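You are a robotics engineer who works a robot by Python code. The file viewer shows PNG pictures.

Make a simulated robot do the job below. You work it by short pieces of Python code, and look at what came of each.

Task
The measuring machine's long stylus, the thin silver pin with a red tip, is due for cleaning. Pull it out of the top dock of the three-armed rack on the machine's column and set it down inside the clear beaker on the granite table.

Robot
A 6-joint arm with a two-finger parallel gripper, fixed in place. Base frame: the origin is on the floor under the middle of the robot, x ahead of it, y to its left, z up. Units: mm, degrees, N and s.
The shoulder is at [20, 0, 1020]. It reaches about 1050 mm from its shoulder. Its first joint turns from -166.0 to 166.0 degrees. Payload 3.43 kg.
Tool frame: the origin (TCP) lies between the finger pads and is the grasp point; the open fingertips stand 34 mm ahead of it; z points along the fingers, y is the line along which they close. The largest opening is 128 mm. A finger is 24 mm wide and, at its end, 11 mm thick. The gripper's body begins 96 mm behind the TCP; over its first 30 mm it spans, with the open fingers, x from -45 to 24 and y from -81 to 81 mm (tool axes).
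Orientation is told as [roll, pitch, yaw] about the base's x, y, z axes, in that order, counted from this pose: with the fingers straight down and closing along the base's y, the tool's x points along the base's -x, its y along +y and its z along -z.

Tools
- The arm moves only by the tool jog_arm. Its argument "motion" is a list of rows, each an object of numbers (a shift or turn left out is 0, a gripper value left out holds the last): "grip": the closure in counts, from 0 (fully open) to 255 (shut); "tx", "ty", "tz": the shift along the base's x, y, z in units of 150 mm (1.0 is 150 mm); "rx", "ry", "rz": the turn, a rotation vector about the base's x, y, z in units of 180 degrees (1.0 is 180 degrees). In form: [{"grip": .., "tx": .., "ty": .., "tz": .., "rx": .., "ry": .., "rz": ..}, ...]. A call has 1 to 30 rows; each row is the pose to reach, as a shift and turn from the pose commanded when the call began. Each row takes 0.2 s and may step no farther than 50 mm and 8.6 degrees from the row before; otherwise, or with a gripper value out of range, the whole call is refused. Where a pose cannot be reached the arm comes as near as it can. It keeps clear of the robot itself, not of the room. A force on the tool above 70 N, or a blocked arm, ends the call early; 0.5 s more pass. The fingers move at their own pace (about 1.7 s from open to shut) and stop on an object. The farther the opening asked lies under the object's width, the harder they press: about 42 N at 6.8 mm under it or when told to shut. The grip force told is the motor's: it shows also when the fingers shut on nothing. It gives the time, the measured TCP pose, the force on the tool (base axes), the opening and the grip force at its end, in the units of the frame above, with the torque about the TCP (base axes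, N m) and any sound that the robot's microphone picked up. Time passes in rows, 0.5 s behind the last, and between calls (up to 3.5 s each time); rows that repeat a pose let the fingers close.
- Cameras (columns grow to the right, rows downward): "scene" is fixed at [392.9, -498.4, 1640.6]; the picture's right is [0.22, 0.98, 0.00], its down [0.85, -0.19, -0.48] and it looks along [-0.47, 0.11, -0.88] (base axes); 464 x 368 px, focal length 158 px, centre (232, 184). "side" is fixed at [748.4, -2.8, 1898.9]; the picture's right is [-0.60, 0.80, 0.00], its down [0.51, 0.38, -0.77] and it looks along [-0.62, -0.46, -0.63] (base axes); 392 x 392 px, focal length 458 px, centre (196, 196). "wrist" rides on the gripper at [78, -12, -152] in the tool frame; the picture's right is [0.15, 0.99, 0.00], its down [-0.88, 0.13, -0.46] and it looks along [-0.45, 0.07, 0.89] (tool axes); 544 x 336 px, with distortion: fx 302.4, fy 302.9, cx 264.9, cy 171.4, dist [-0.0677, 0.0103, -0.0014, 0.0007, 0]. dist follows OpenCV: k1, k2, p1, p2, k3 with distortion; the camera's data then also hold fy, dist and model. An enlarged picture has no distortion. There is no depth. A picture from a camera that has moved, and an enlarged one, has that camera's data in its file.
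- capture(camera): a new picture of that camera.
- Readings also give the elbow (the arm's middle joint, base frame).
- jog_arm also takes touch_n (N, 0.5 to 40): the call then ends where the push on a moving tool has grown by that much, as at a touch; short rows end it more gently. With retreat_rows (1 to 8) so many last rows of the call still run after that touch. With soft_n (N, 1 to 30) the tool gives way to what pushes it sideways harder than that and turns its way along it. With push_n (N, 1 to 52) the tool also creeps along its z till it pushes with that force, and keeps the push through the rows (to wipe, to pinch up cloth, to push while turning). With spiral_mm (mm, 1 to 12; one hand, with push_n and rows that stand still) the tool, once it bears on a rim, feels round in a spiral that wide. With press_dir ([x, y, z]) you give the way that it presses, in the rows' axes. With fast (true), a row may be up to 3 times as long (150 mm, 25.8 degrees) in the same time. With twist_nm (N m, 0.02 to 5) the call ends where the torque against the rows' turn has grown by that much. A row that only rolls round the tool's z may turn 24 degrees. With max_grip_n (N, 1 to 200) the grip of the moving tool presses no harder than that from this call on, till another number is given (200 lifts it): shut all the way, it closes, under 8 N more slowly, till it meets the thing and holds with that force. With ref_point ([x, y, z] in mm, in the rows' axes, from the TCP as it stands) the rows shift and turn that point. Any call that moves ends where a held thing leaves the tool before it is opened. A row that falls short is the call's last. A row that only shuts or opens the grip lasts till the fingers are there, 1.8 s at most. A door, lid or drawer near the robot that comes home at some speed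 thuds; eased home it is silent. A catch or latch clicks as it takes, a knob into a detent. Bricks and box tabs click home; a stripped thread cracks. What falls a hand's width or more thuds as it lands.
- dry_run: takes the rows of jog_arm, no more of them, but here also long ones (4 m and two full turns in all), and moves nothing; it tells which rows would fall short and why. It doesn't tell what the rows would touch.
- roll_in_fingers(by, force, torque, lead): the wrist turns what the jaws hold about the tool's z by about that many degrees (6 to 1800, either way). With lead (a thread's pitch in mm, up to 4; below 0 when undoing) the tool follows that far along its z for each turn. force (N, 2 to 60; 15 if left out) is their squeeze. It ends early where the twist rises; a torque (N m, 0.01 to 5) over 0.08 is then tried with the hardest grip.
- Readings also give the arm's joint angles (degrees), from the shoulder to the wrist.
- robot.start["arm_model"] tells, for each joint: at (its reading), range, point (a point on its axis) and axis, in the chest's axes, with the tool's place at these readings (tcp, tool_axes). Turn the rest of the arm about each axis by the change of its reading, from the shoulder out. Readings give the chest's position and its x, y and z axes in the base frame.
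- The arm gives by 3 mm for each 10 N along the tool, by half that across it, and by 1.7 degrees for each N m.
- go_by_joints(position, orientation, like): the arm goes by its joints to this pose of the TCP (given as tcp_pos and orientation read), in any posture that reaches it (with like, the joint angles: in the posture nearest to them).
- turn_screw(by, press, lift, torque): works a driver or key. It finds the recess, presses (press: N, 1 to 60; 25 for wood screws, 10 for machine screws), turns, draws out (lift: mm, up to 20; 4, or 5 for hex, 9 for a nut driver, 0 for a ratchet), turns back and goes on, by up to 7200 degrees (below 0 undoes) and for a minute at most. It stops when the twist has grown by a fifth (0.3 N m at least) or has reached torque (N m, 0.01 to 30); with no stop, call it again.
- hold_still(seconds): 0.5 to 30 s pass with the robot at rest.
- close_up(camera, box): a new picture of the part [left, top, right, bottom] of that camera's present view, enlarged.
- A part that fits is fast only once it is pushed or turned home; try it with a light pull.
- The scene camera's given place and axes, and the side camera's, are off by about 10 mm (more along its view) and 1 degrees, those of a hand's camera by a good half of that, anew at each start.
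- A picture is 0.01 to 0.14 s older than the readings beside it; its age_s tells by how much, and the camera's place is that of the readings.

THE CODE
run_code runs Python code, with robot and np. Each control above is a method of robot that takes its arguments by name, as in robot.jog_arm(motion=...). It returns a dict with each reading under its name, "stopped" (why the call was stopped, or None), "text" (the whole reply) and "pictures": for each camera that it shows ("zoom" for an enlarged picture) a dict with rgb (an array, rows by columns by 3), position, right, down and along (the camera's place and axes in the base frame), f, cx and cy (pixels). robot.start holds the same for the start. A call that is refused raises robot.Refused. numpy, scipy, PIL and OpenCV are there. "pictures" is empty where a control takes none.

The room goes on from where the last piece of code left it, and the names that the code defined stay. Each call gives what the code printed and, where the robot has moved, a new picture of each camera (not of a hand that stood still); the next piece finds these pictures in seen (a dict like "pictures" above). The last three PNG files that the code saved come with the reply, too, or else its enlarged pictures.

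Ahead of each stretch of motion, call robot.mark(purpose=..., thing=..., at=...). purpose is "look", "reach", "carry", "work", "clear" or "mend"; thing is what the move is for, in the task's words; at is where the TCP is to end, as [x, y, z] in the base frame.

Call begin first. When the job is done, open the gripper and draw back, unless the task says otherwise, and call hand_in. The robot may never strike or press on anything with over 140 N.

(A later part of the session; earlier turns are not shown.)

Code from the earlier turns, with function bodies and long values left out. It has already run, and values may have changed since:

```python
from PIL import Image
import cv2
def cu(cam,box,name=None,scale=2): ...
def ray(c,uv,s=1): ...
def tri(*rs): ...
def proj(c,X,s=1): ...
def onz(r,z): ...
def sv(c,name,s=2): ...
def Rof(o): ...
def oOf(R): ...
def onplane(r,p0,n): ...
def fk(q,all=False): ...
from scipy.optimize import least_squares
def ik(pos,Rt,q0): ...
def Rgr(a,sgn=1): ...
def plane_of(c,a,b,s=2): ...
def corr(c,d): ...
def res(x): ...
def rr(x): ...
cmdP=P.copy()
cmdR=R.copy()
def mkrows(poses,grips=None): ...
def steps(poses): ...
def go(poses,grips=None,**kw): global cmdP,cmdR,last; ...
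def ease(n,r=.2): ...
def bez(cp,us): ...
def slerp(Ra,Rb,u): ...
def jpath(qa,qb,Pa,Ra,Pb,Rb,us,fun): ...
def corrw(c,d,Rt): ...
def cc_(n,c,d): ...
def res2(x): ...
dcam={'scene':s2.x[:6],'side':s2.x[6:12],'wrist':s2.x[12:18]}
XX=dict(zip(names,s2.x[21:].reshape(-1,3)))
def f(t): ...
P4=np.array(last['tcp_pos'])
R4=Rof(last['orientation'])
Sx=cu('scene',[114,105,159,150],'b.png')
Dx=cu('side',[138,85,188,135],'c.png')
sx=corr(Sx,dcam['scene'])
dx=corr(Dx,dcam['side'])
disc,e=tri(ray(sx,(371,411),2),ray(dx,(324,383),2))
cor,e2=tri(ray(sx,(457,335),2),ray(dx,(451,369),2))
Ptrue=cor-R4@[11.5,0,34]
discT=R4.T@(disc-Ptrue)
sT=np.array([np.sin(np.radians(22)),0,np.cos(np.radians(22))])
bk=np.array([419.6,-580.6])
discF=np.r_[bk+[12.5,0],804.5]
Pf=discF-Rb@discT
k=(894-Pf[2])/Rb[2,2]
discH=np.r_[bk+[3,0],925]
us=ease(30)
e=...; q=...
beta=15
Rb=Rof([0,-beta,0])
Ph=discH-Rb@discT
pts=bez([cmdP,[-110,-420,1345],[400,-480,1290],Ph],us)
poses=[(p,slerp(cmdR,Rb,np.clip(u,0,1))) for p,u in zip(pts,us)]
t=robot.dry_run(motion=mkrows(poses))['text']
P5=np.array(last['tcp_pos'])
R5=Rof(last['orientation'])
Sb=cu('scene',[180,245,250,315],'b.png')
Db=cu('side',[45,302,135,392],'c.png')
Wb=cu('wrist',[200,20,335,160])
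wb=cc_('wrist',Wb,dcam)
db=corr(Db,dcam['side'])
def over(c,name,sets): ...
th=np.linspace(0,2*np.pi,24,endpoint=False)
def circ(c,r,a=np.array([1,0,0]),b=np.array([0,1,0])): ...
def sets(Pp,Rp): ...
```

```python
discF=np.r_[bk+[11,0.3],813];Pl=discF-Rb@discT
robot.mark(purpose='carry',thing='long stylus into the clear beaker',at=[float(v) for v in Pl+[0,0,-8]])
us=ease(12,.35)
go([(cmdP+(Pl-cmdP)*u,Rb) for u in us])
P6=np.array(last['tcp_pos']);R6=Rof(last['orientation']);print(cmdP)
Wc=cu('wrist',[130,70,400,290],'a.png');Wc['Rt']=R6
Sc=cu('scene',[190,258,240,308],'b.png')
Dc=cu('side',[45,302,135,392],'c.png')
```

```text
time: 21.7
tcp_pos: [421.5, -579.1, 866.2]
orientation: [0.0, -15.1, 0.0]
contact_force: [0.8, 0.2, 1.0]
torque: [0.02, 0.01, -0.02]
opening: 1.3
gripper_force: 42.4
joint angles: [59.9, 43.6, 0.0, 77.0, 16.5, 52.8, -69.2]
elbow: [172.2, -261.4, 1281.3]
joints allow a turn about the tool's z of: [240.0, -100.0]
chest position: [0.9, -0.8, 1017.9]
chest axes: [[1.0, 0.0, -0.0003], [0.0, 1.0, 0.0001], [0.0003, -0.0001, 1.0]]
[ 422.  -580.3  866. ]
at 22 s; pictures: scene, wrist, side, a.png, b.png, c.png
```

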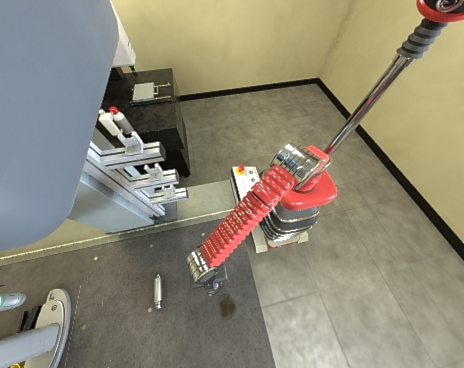

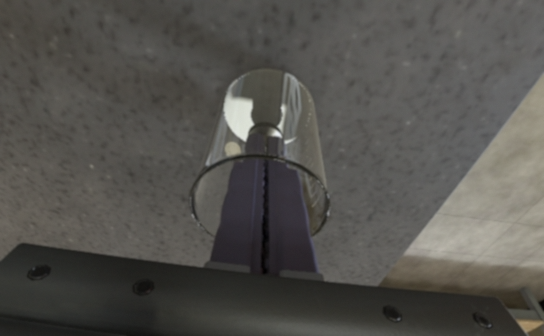

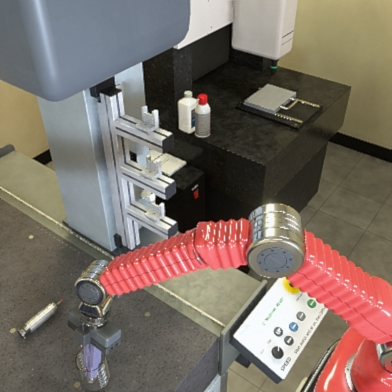

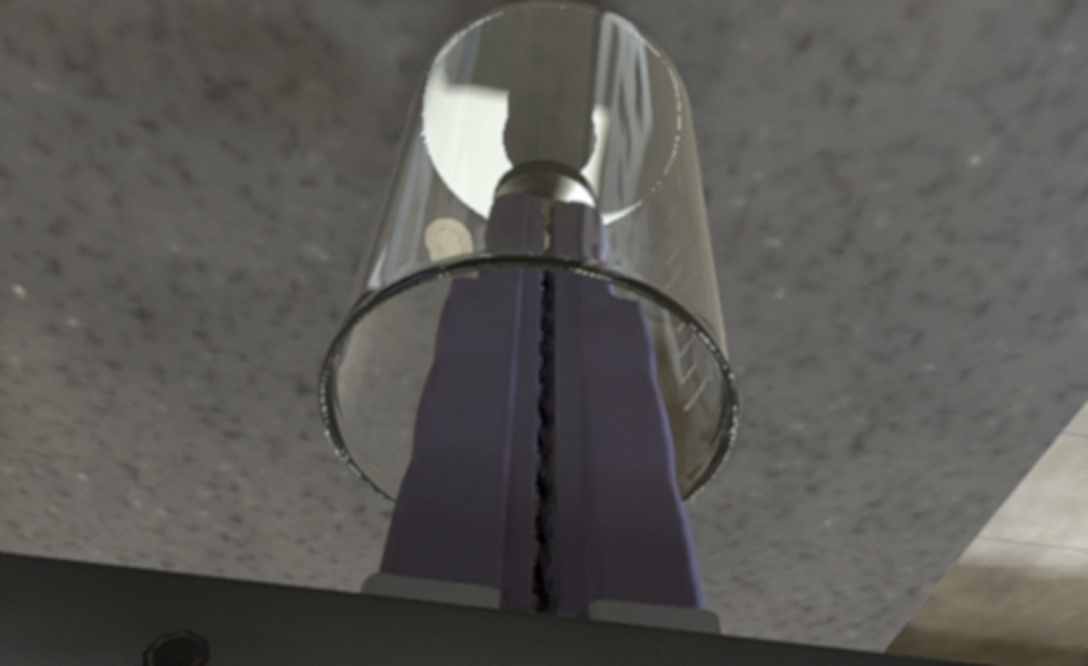

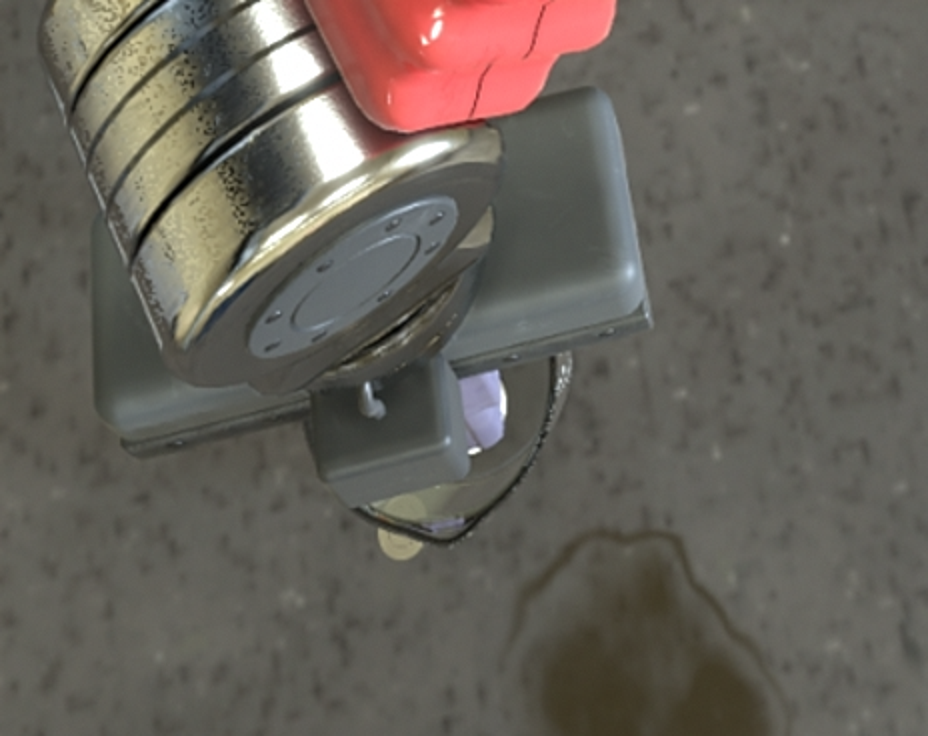

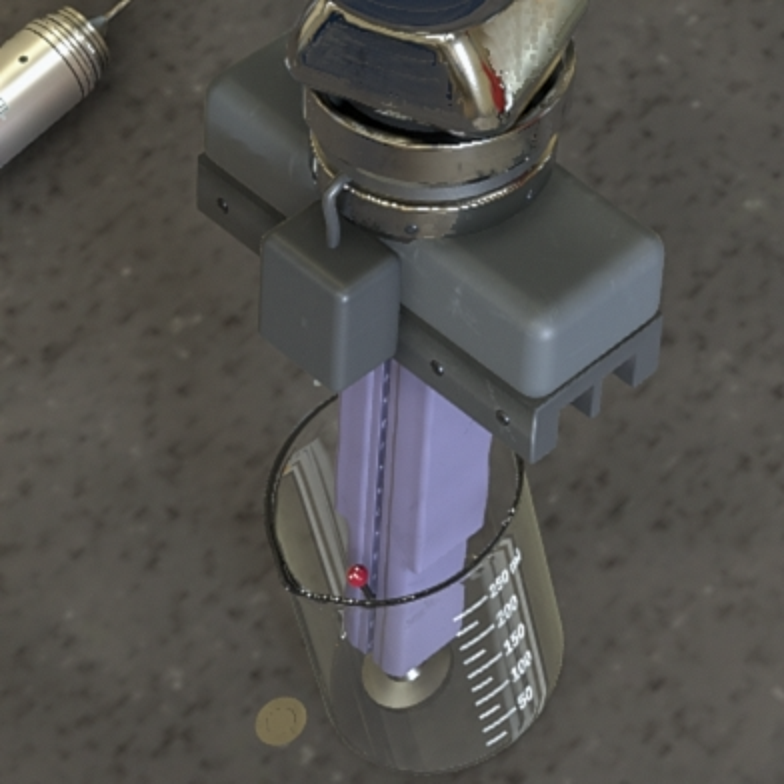

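```python
wc=cc_('wrist',Wc,dcam)
rimW=[(530,259),(430,273),(360,313),(325,385),(338,447),(385,495),(620,279),(700,335),(735,405),(722,462),(690,497)]
f=lambda x:[np.linalg.norm(onz(ray(wc,uv,2),x[2])[:2]-x[:2])-34.3 for uv in rimW]
sr=least_squares(f,[420,-580,894]);print('rim',sr.x,'rel tcp',sr.x-P6)
dy=float(np.clip((sr.x-P6)[1],-1.5,1.5))
rows=[(cmdP+[min(i/4,1)*.5,min(i/4,1)*dy,-1.1*i],Rb) for i in range(1,14)]
robot.mark(purpose='carry',thing='long stylus onto the floor of the clear beaker',at=[float(v) for v in cmdP+[.5,dy,-9]])
go(rows,touch_n=2)
P7=np.array(last['tcp_pos']);R7=Rof(last['orientation']);print(cmdP)
Wc2=cu('wrist',[130,70,400,290],'a.png');Wc2['Rt']=R7
Dc=cu('side',[65,335,122,392],'c.png')
```

```text
rim [ 418.7 -580.1  895.9] rel tcp [-2.8 -1.  29.7]
time: 24.3
tcp_pos: [421.7, -580.5, 857.9]
orientation: [0.0, -15.1, 0.0]
contact_force: [-0.4, 0.4, 1.5]
torque: [0.02, -0.01, 0.02]
opening: 1.3
gripper_force: 42.4
joint angles: [59.9, 44.4, 0.0, 77.0, 16.7, 52.1, -69.5]
elbow: [174.6, -266.0, 1275.8]
joints allow a turn about the tool's z of: [240.0, -100.0]
chest position: [0.8, -0.7, 1017.9]
chest axes: [[1.0, 0.0, -0.0002], [0.0, 1.0, 0.0], [0.0002, 0.0, 1.0]]
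stopped in row 10: the force on the tool changed by as much as was asked; the commanded pose now lies on the row's line, as far along as the tool got
[ 421.7 -580.5  857.9]
at 24 s; pictures: scene, wrist, side, a.png, c.png
```

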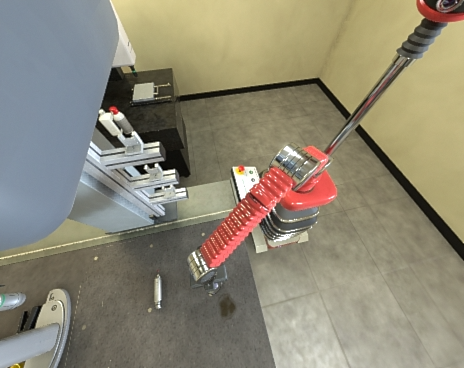

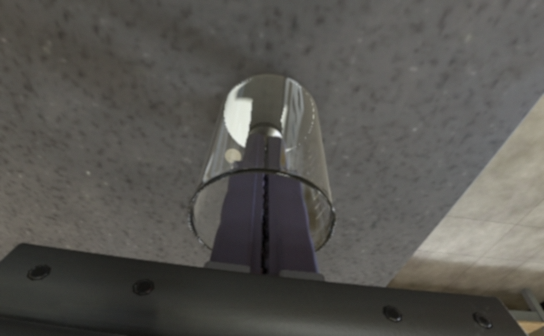

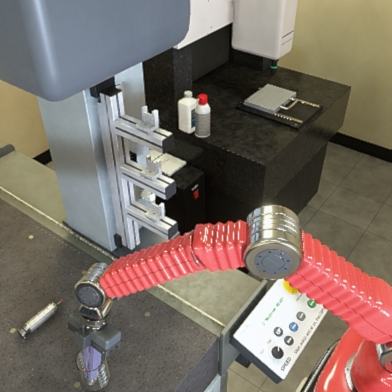

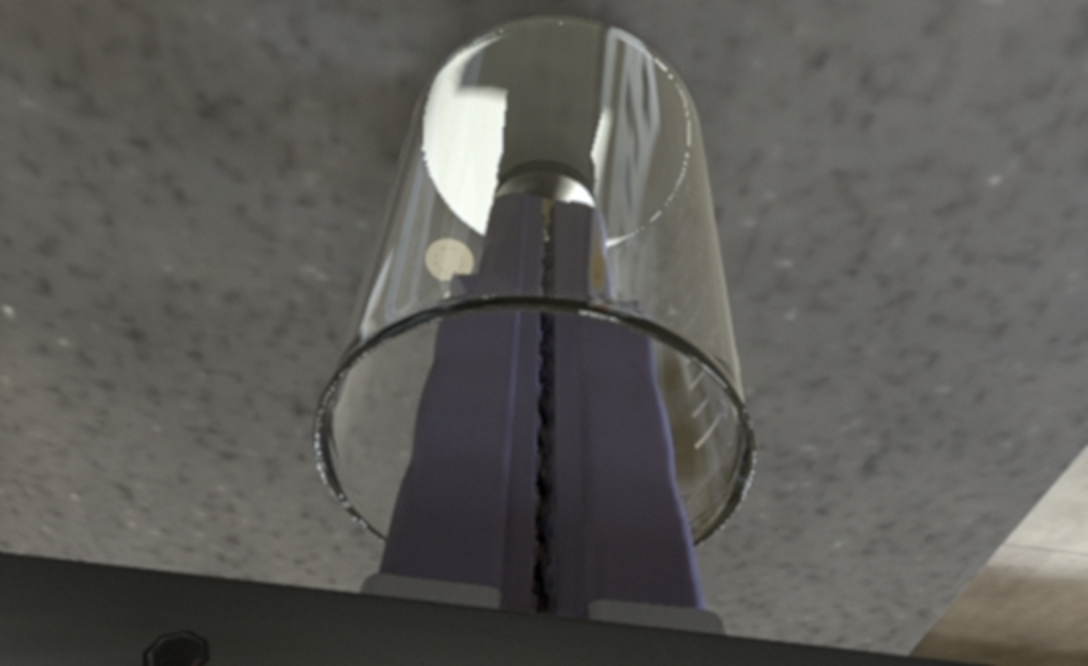

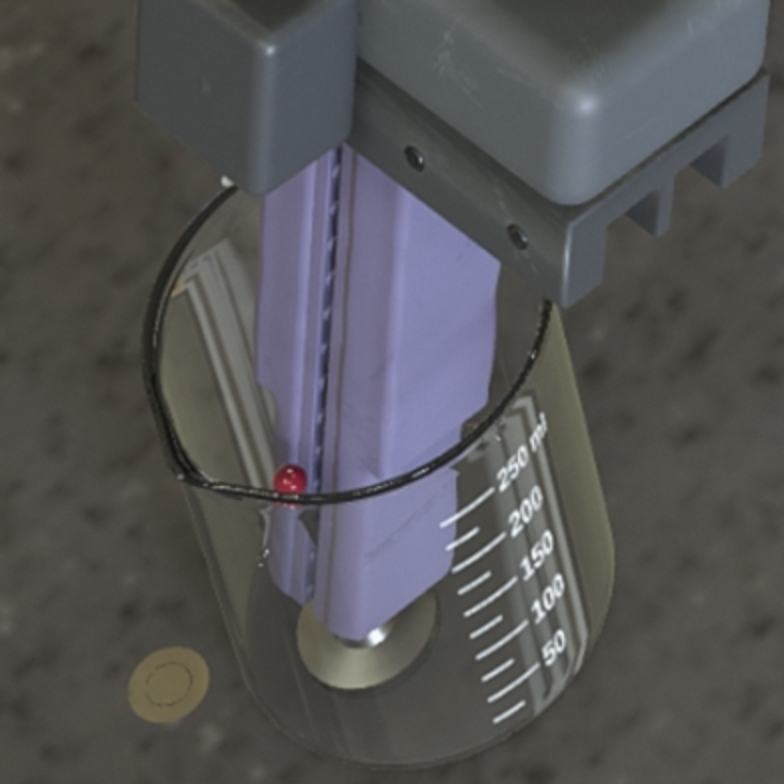

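```python
robot.mark(purpose='clear',thing='long stylus in the clear beaker',at=[float(v) for v in cmdP])
go([(cmdP.copy(),cmdR.copy())],[233])
Wc2=cu('wrist',[130,70,400,290],'a.png')
Dc=cu('side',[65,335,122,392],'c.png')
```

```text
time: 25.1
tcp_pos: [421.3, -580.3, 857.7]
orientation: [0.0, -15.1, 0.0]
contact_force: [0.7, 1.2, -0.2]
mean force: [0.1, 0.25, 0.45]
torque: [0.02, -0.02, -0.01]
opening: 11.3
gripper_force: 0.0
joint angles: [59.9, 44.4, 0.0, 77.1, 16.6, 52.0, -69.5]
elbow: [174.6, -266.0, 1275.8]
joints allow a turn about the tool's z of: [240.0, -100.0]
chest position: [0.9, -0.7, 1017.9]
chest axes: [[1.0, 0.0, -0.0003], [0.0, 1.0, 0.0], [0.0003, 0.0, 1.0]]
at 25 s; pictures: scene, wrist, side, a.png, c.png
```

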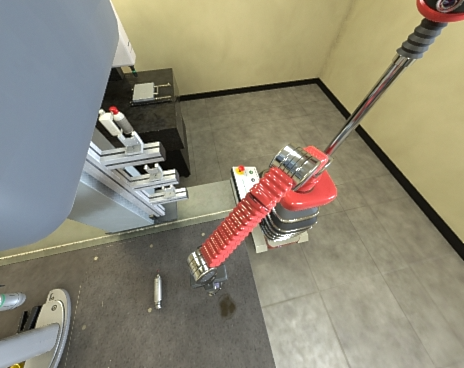

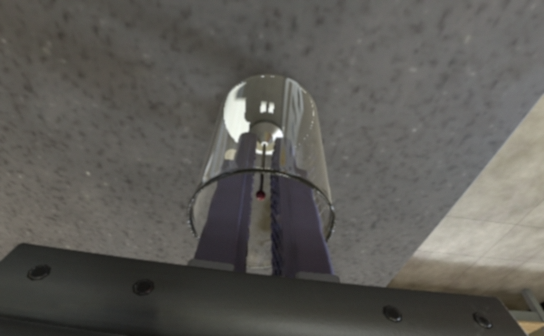

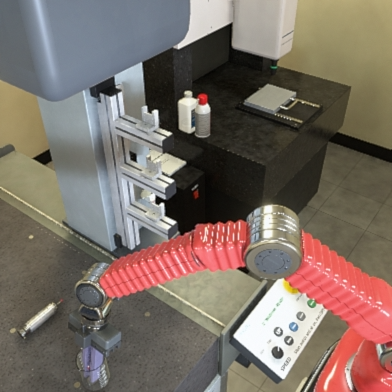

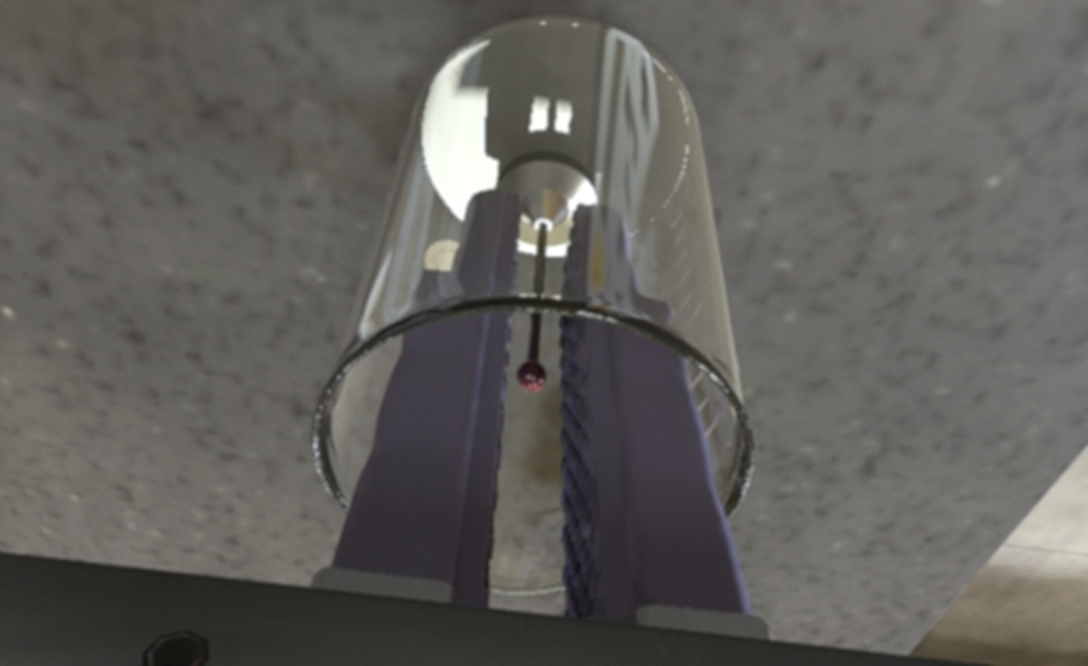

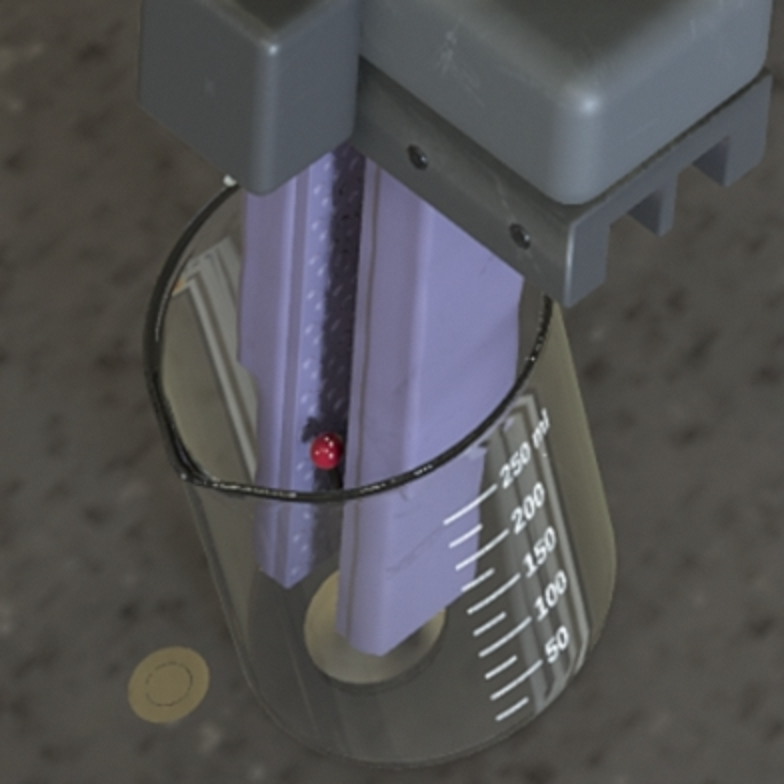

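```python
d=np.array([-24,0,200.]);tgt=cmdP+d
robot.mark(purpose='clear',thing='long stylus in the clear beaker',at=[float(v) for v in tgt])
us=ease(16,.4)
gr=[233 if u*200<115 else 0 for u in us]
go([(cmdP+d*u,cmdR.copy()) for u in us],gr)
Dc=cu('side',[65,335,122,392],'a.png')
cu('side',[0,70,300,392],'b.png');cu('scene',[130,240,270,350],'c.png');
```

```text
time: 28.7
tcp_pos: [398.8, -578.4, 1058.4]
orientation: [0.0, -15.1, 0.1]
contact_force: [-0.6, 0.5, -0.4]
torque: [-0.01, 0.03, -0.02]
opening: 127.9
gripper_force: 0.0
joint angles: [61.7, 34.0, 0.0, 65.4, 13.9, 73.8, -64.9]
elbow: [142.7, -225.6, 1325.8]
joints allow a turn about the tool's z of: [230.0, -100.0]
chest position: [0.8, -0.7, 1017.9]
chest axes: [[1.0, 0.0, -0.0002], [0.0, 1.0, 0.0], [0.0002, 0.0, 1.0]]
at 29 s; pictures: scene, wrist, side, a.png, b.png, c.png
```

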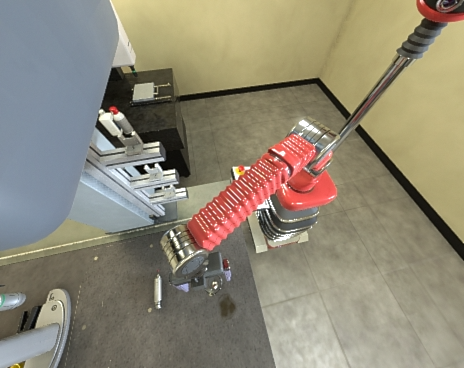

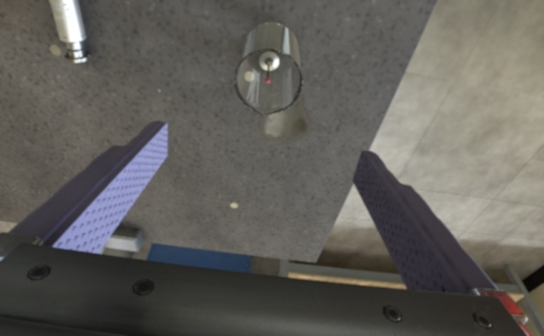

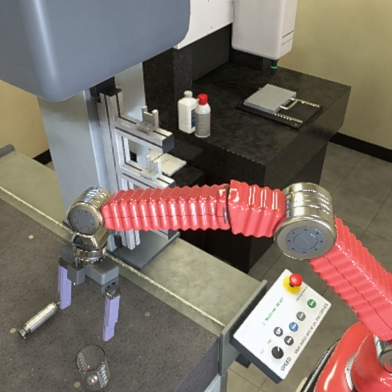

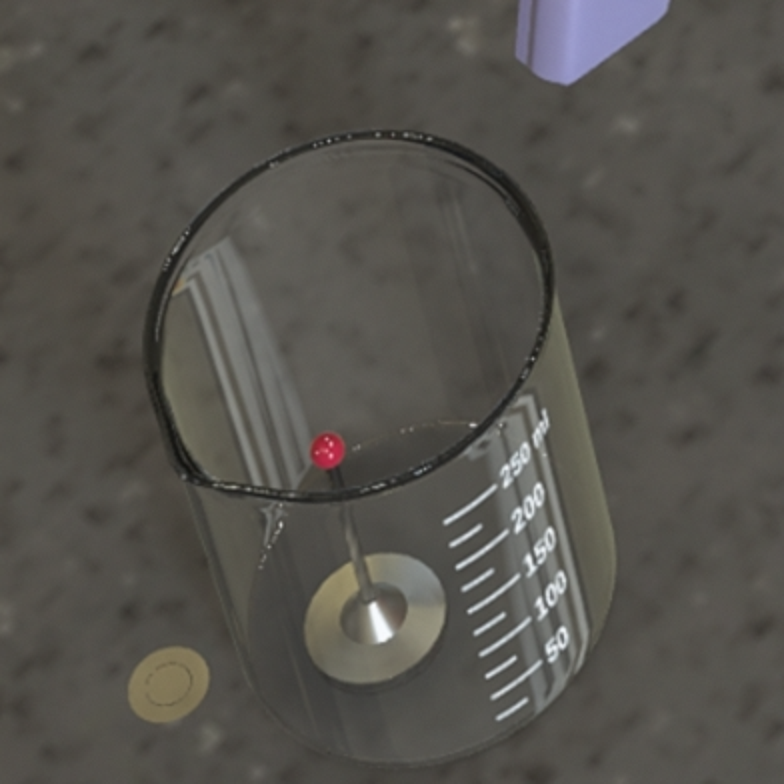

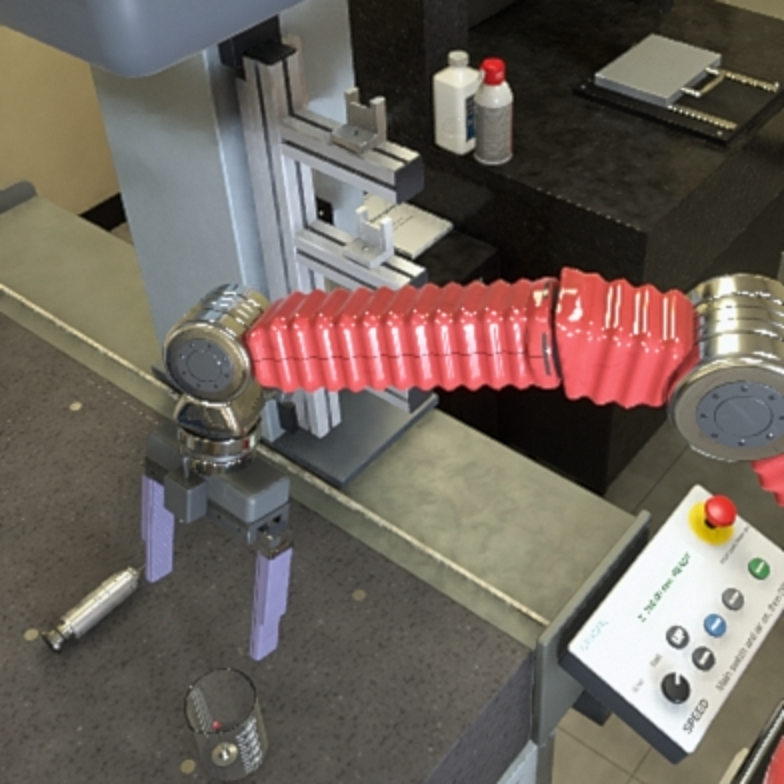

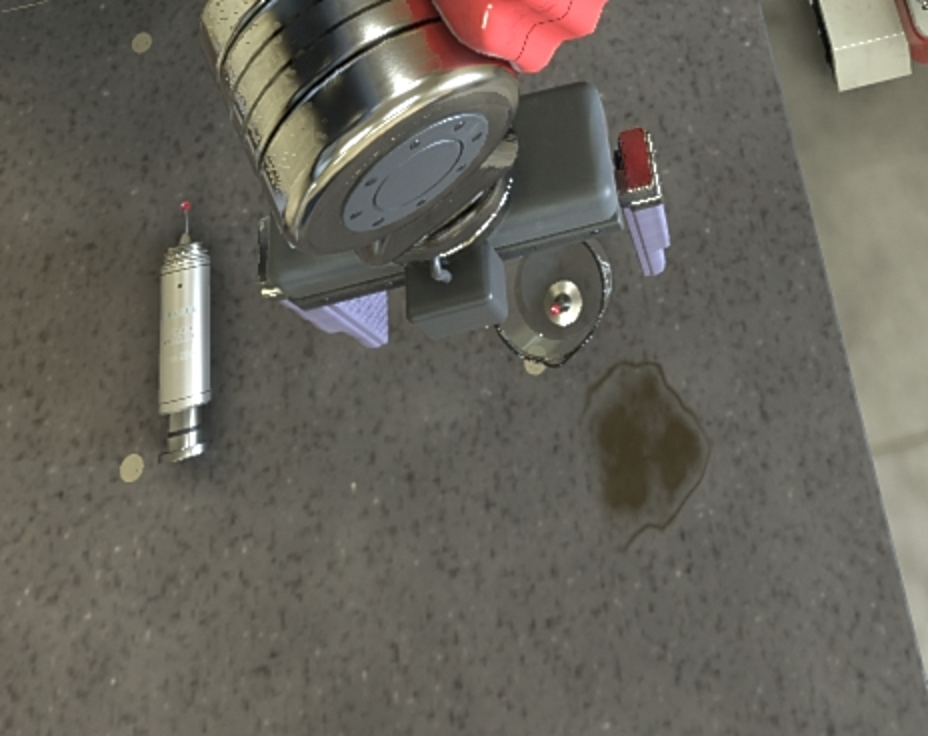

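Request:
hand_in()

```text
Handed in.
```

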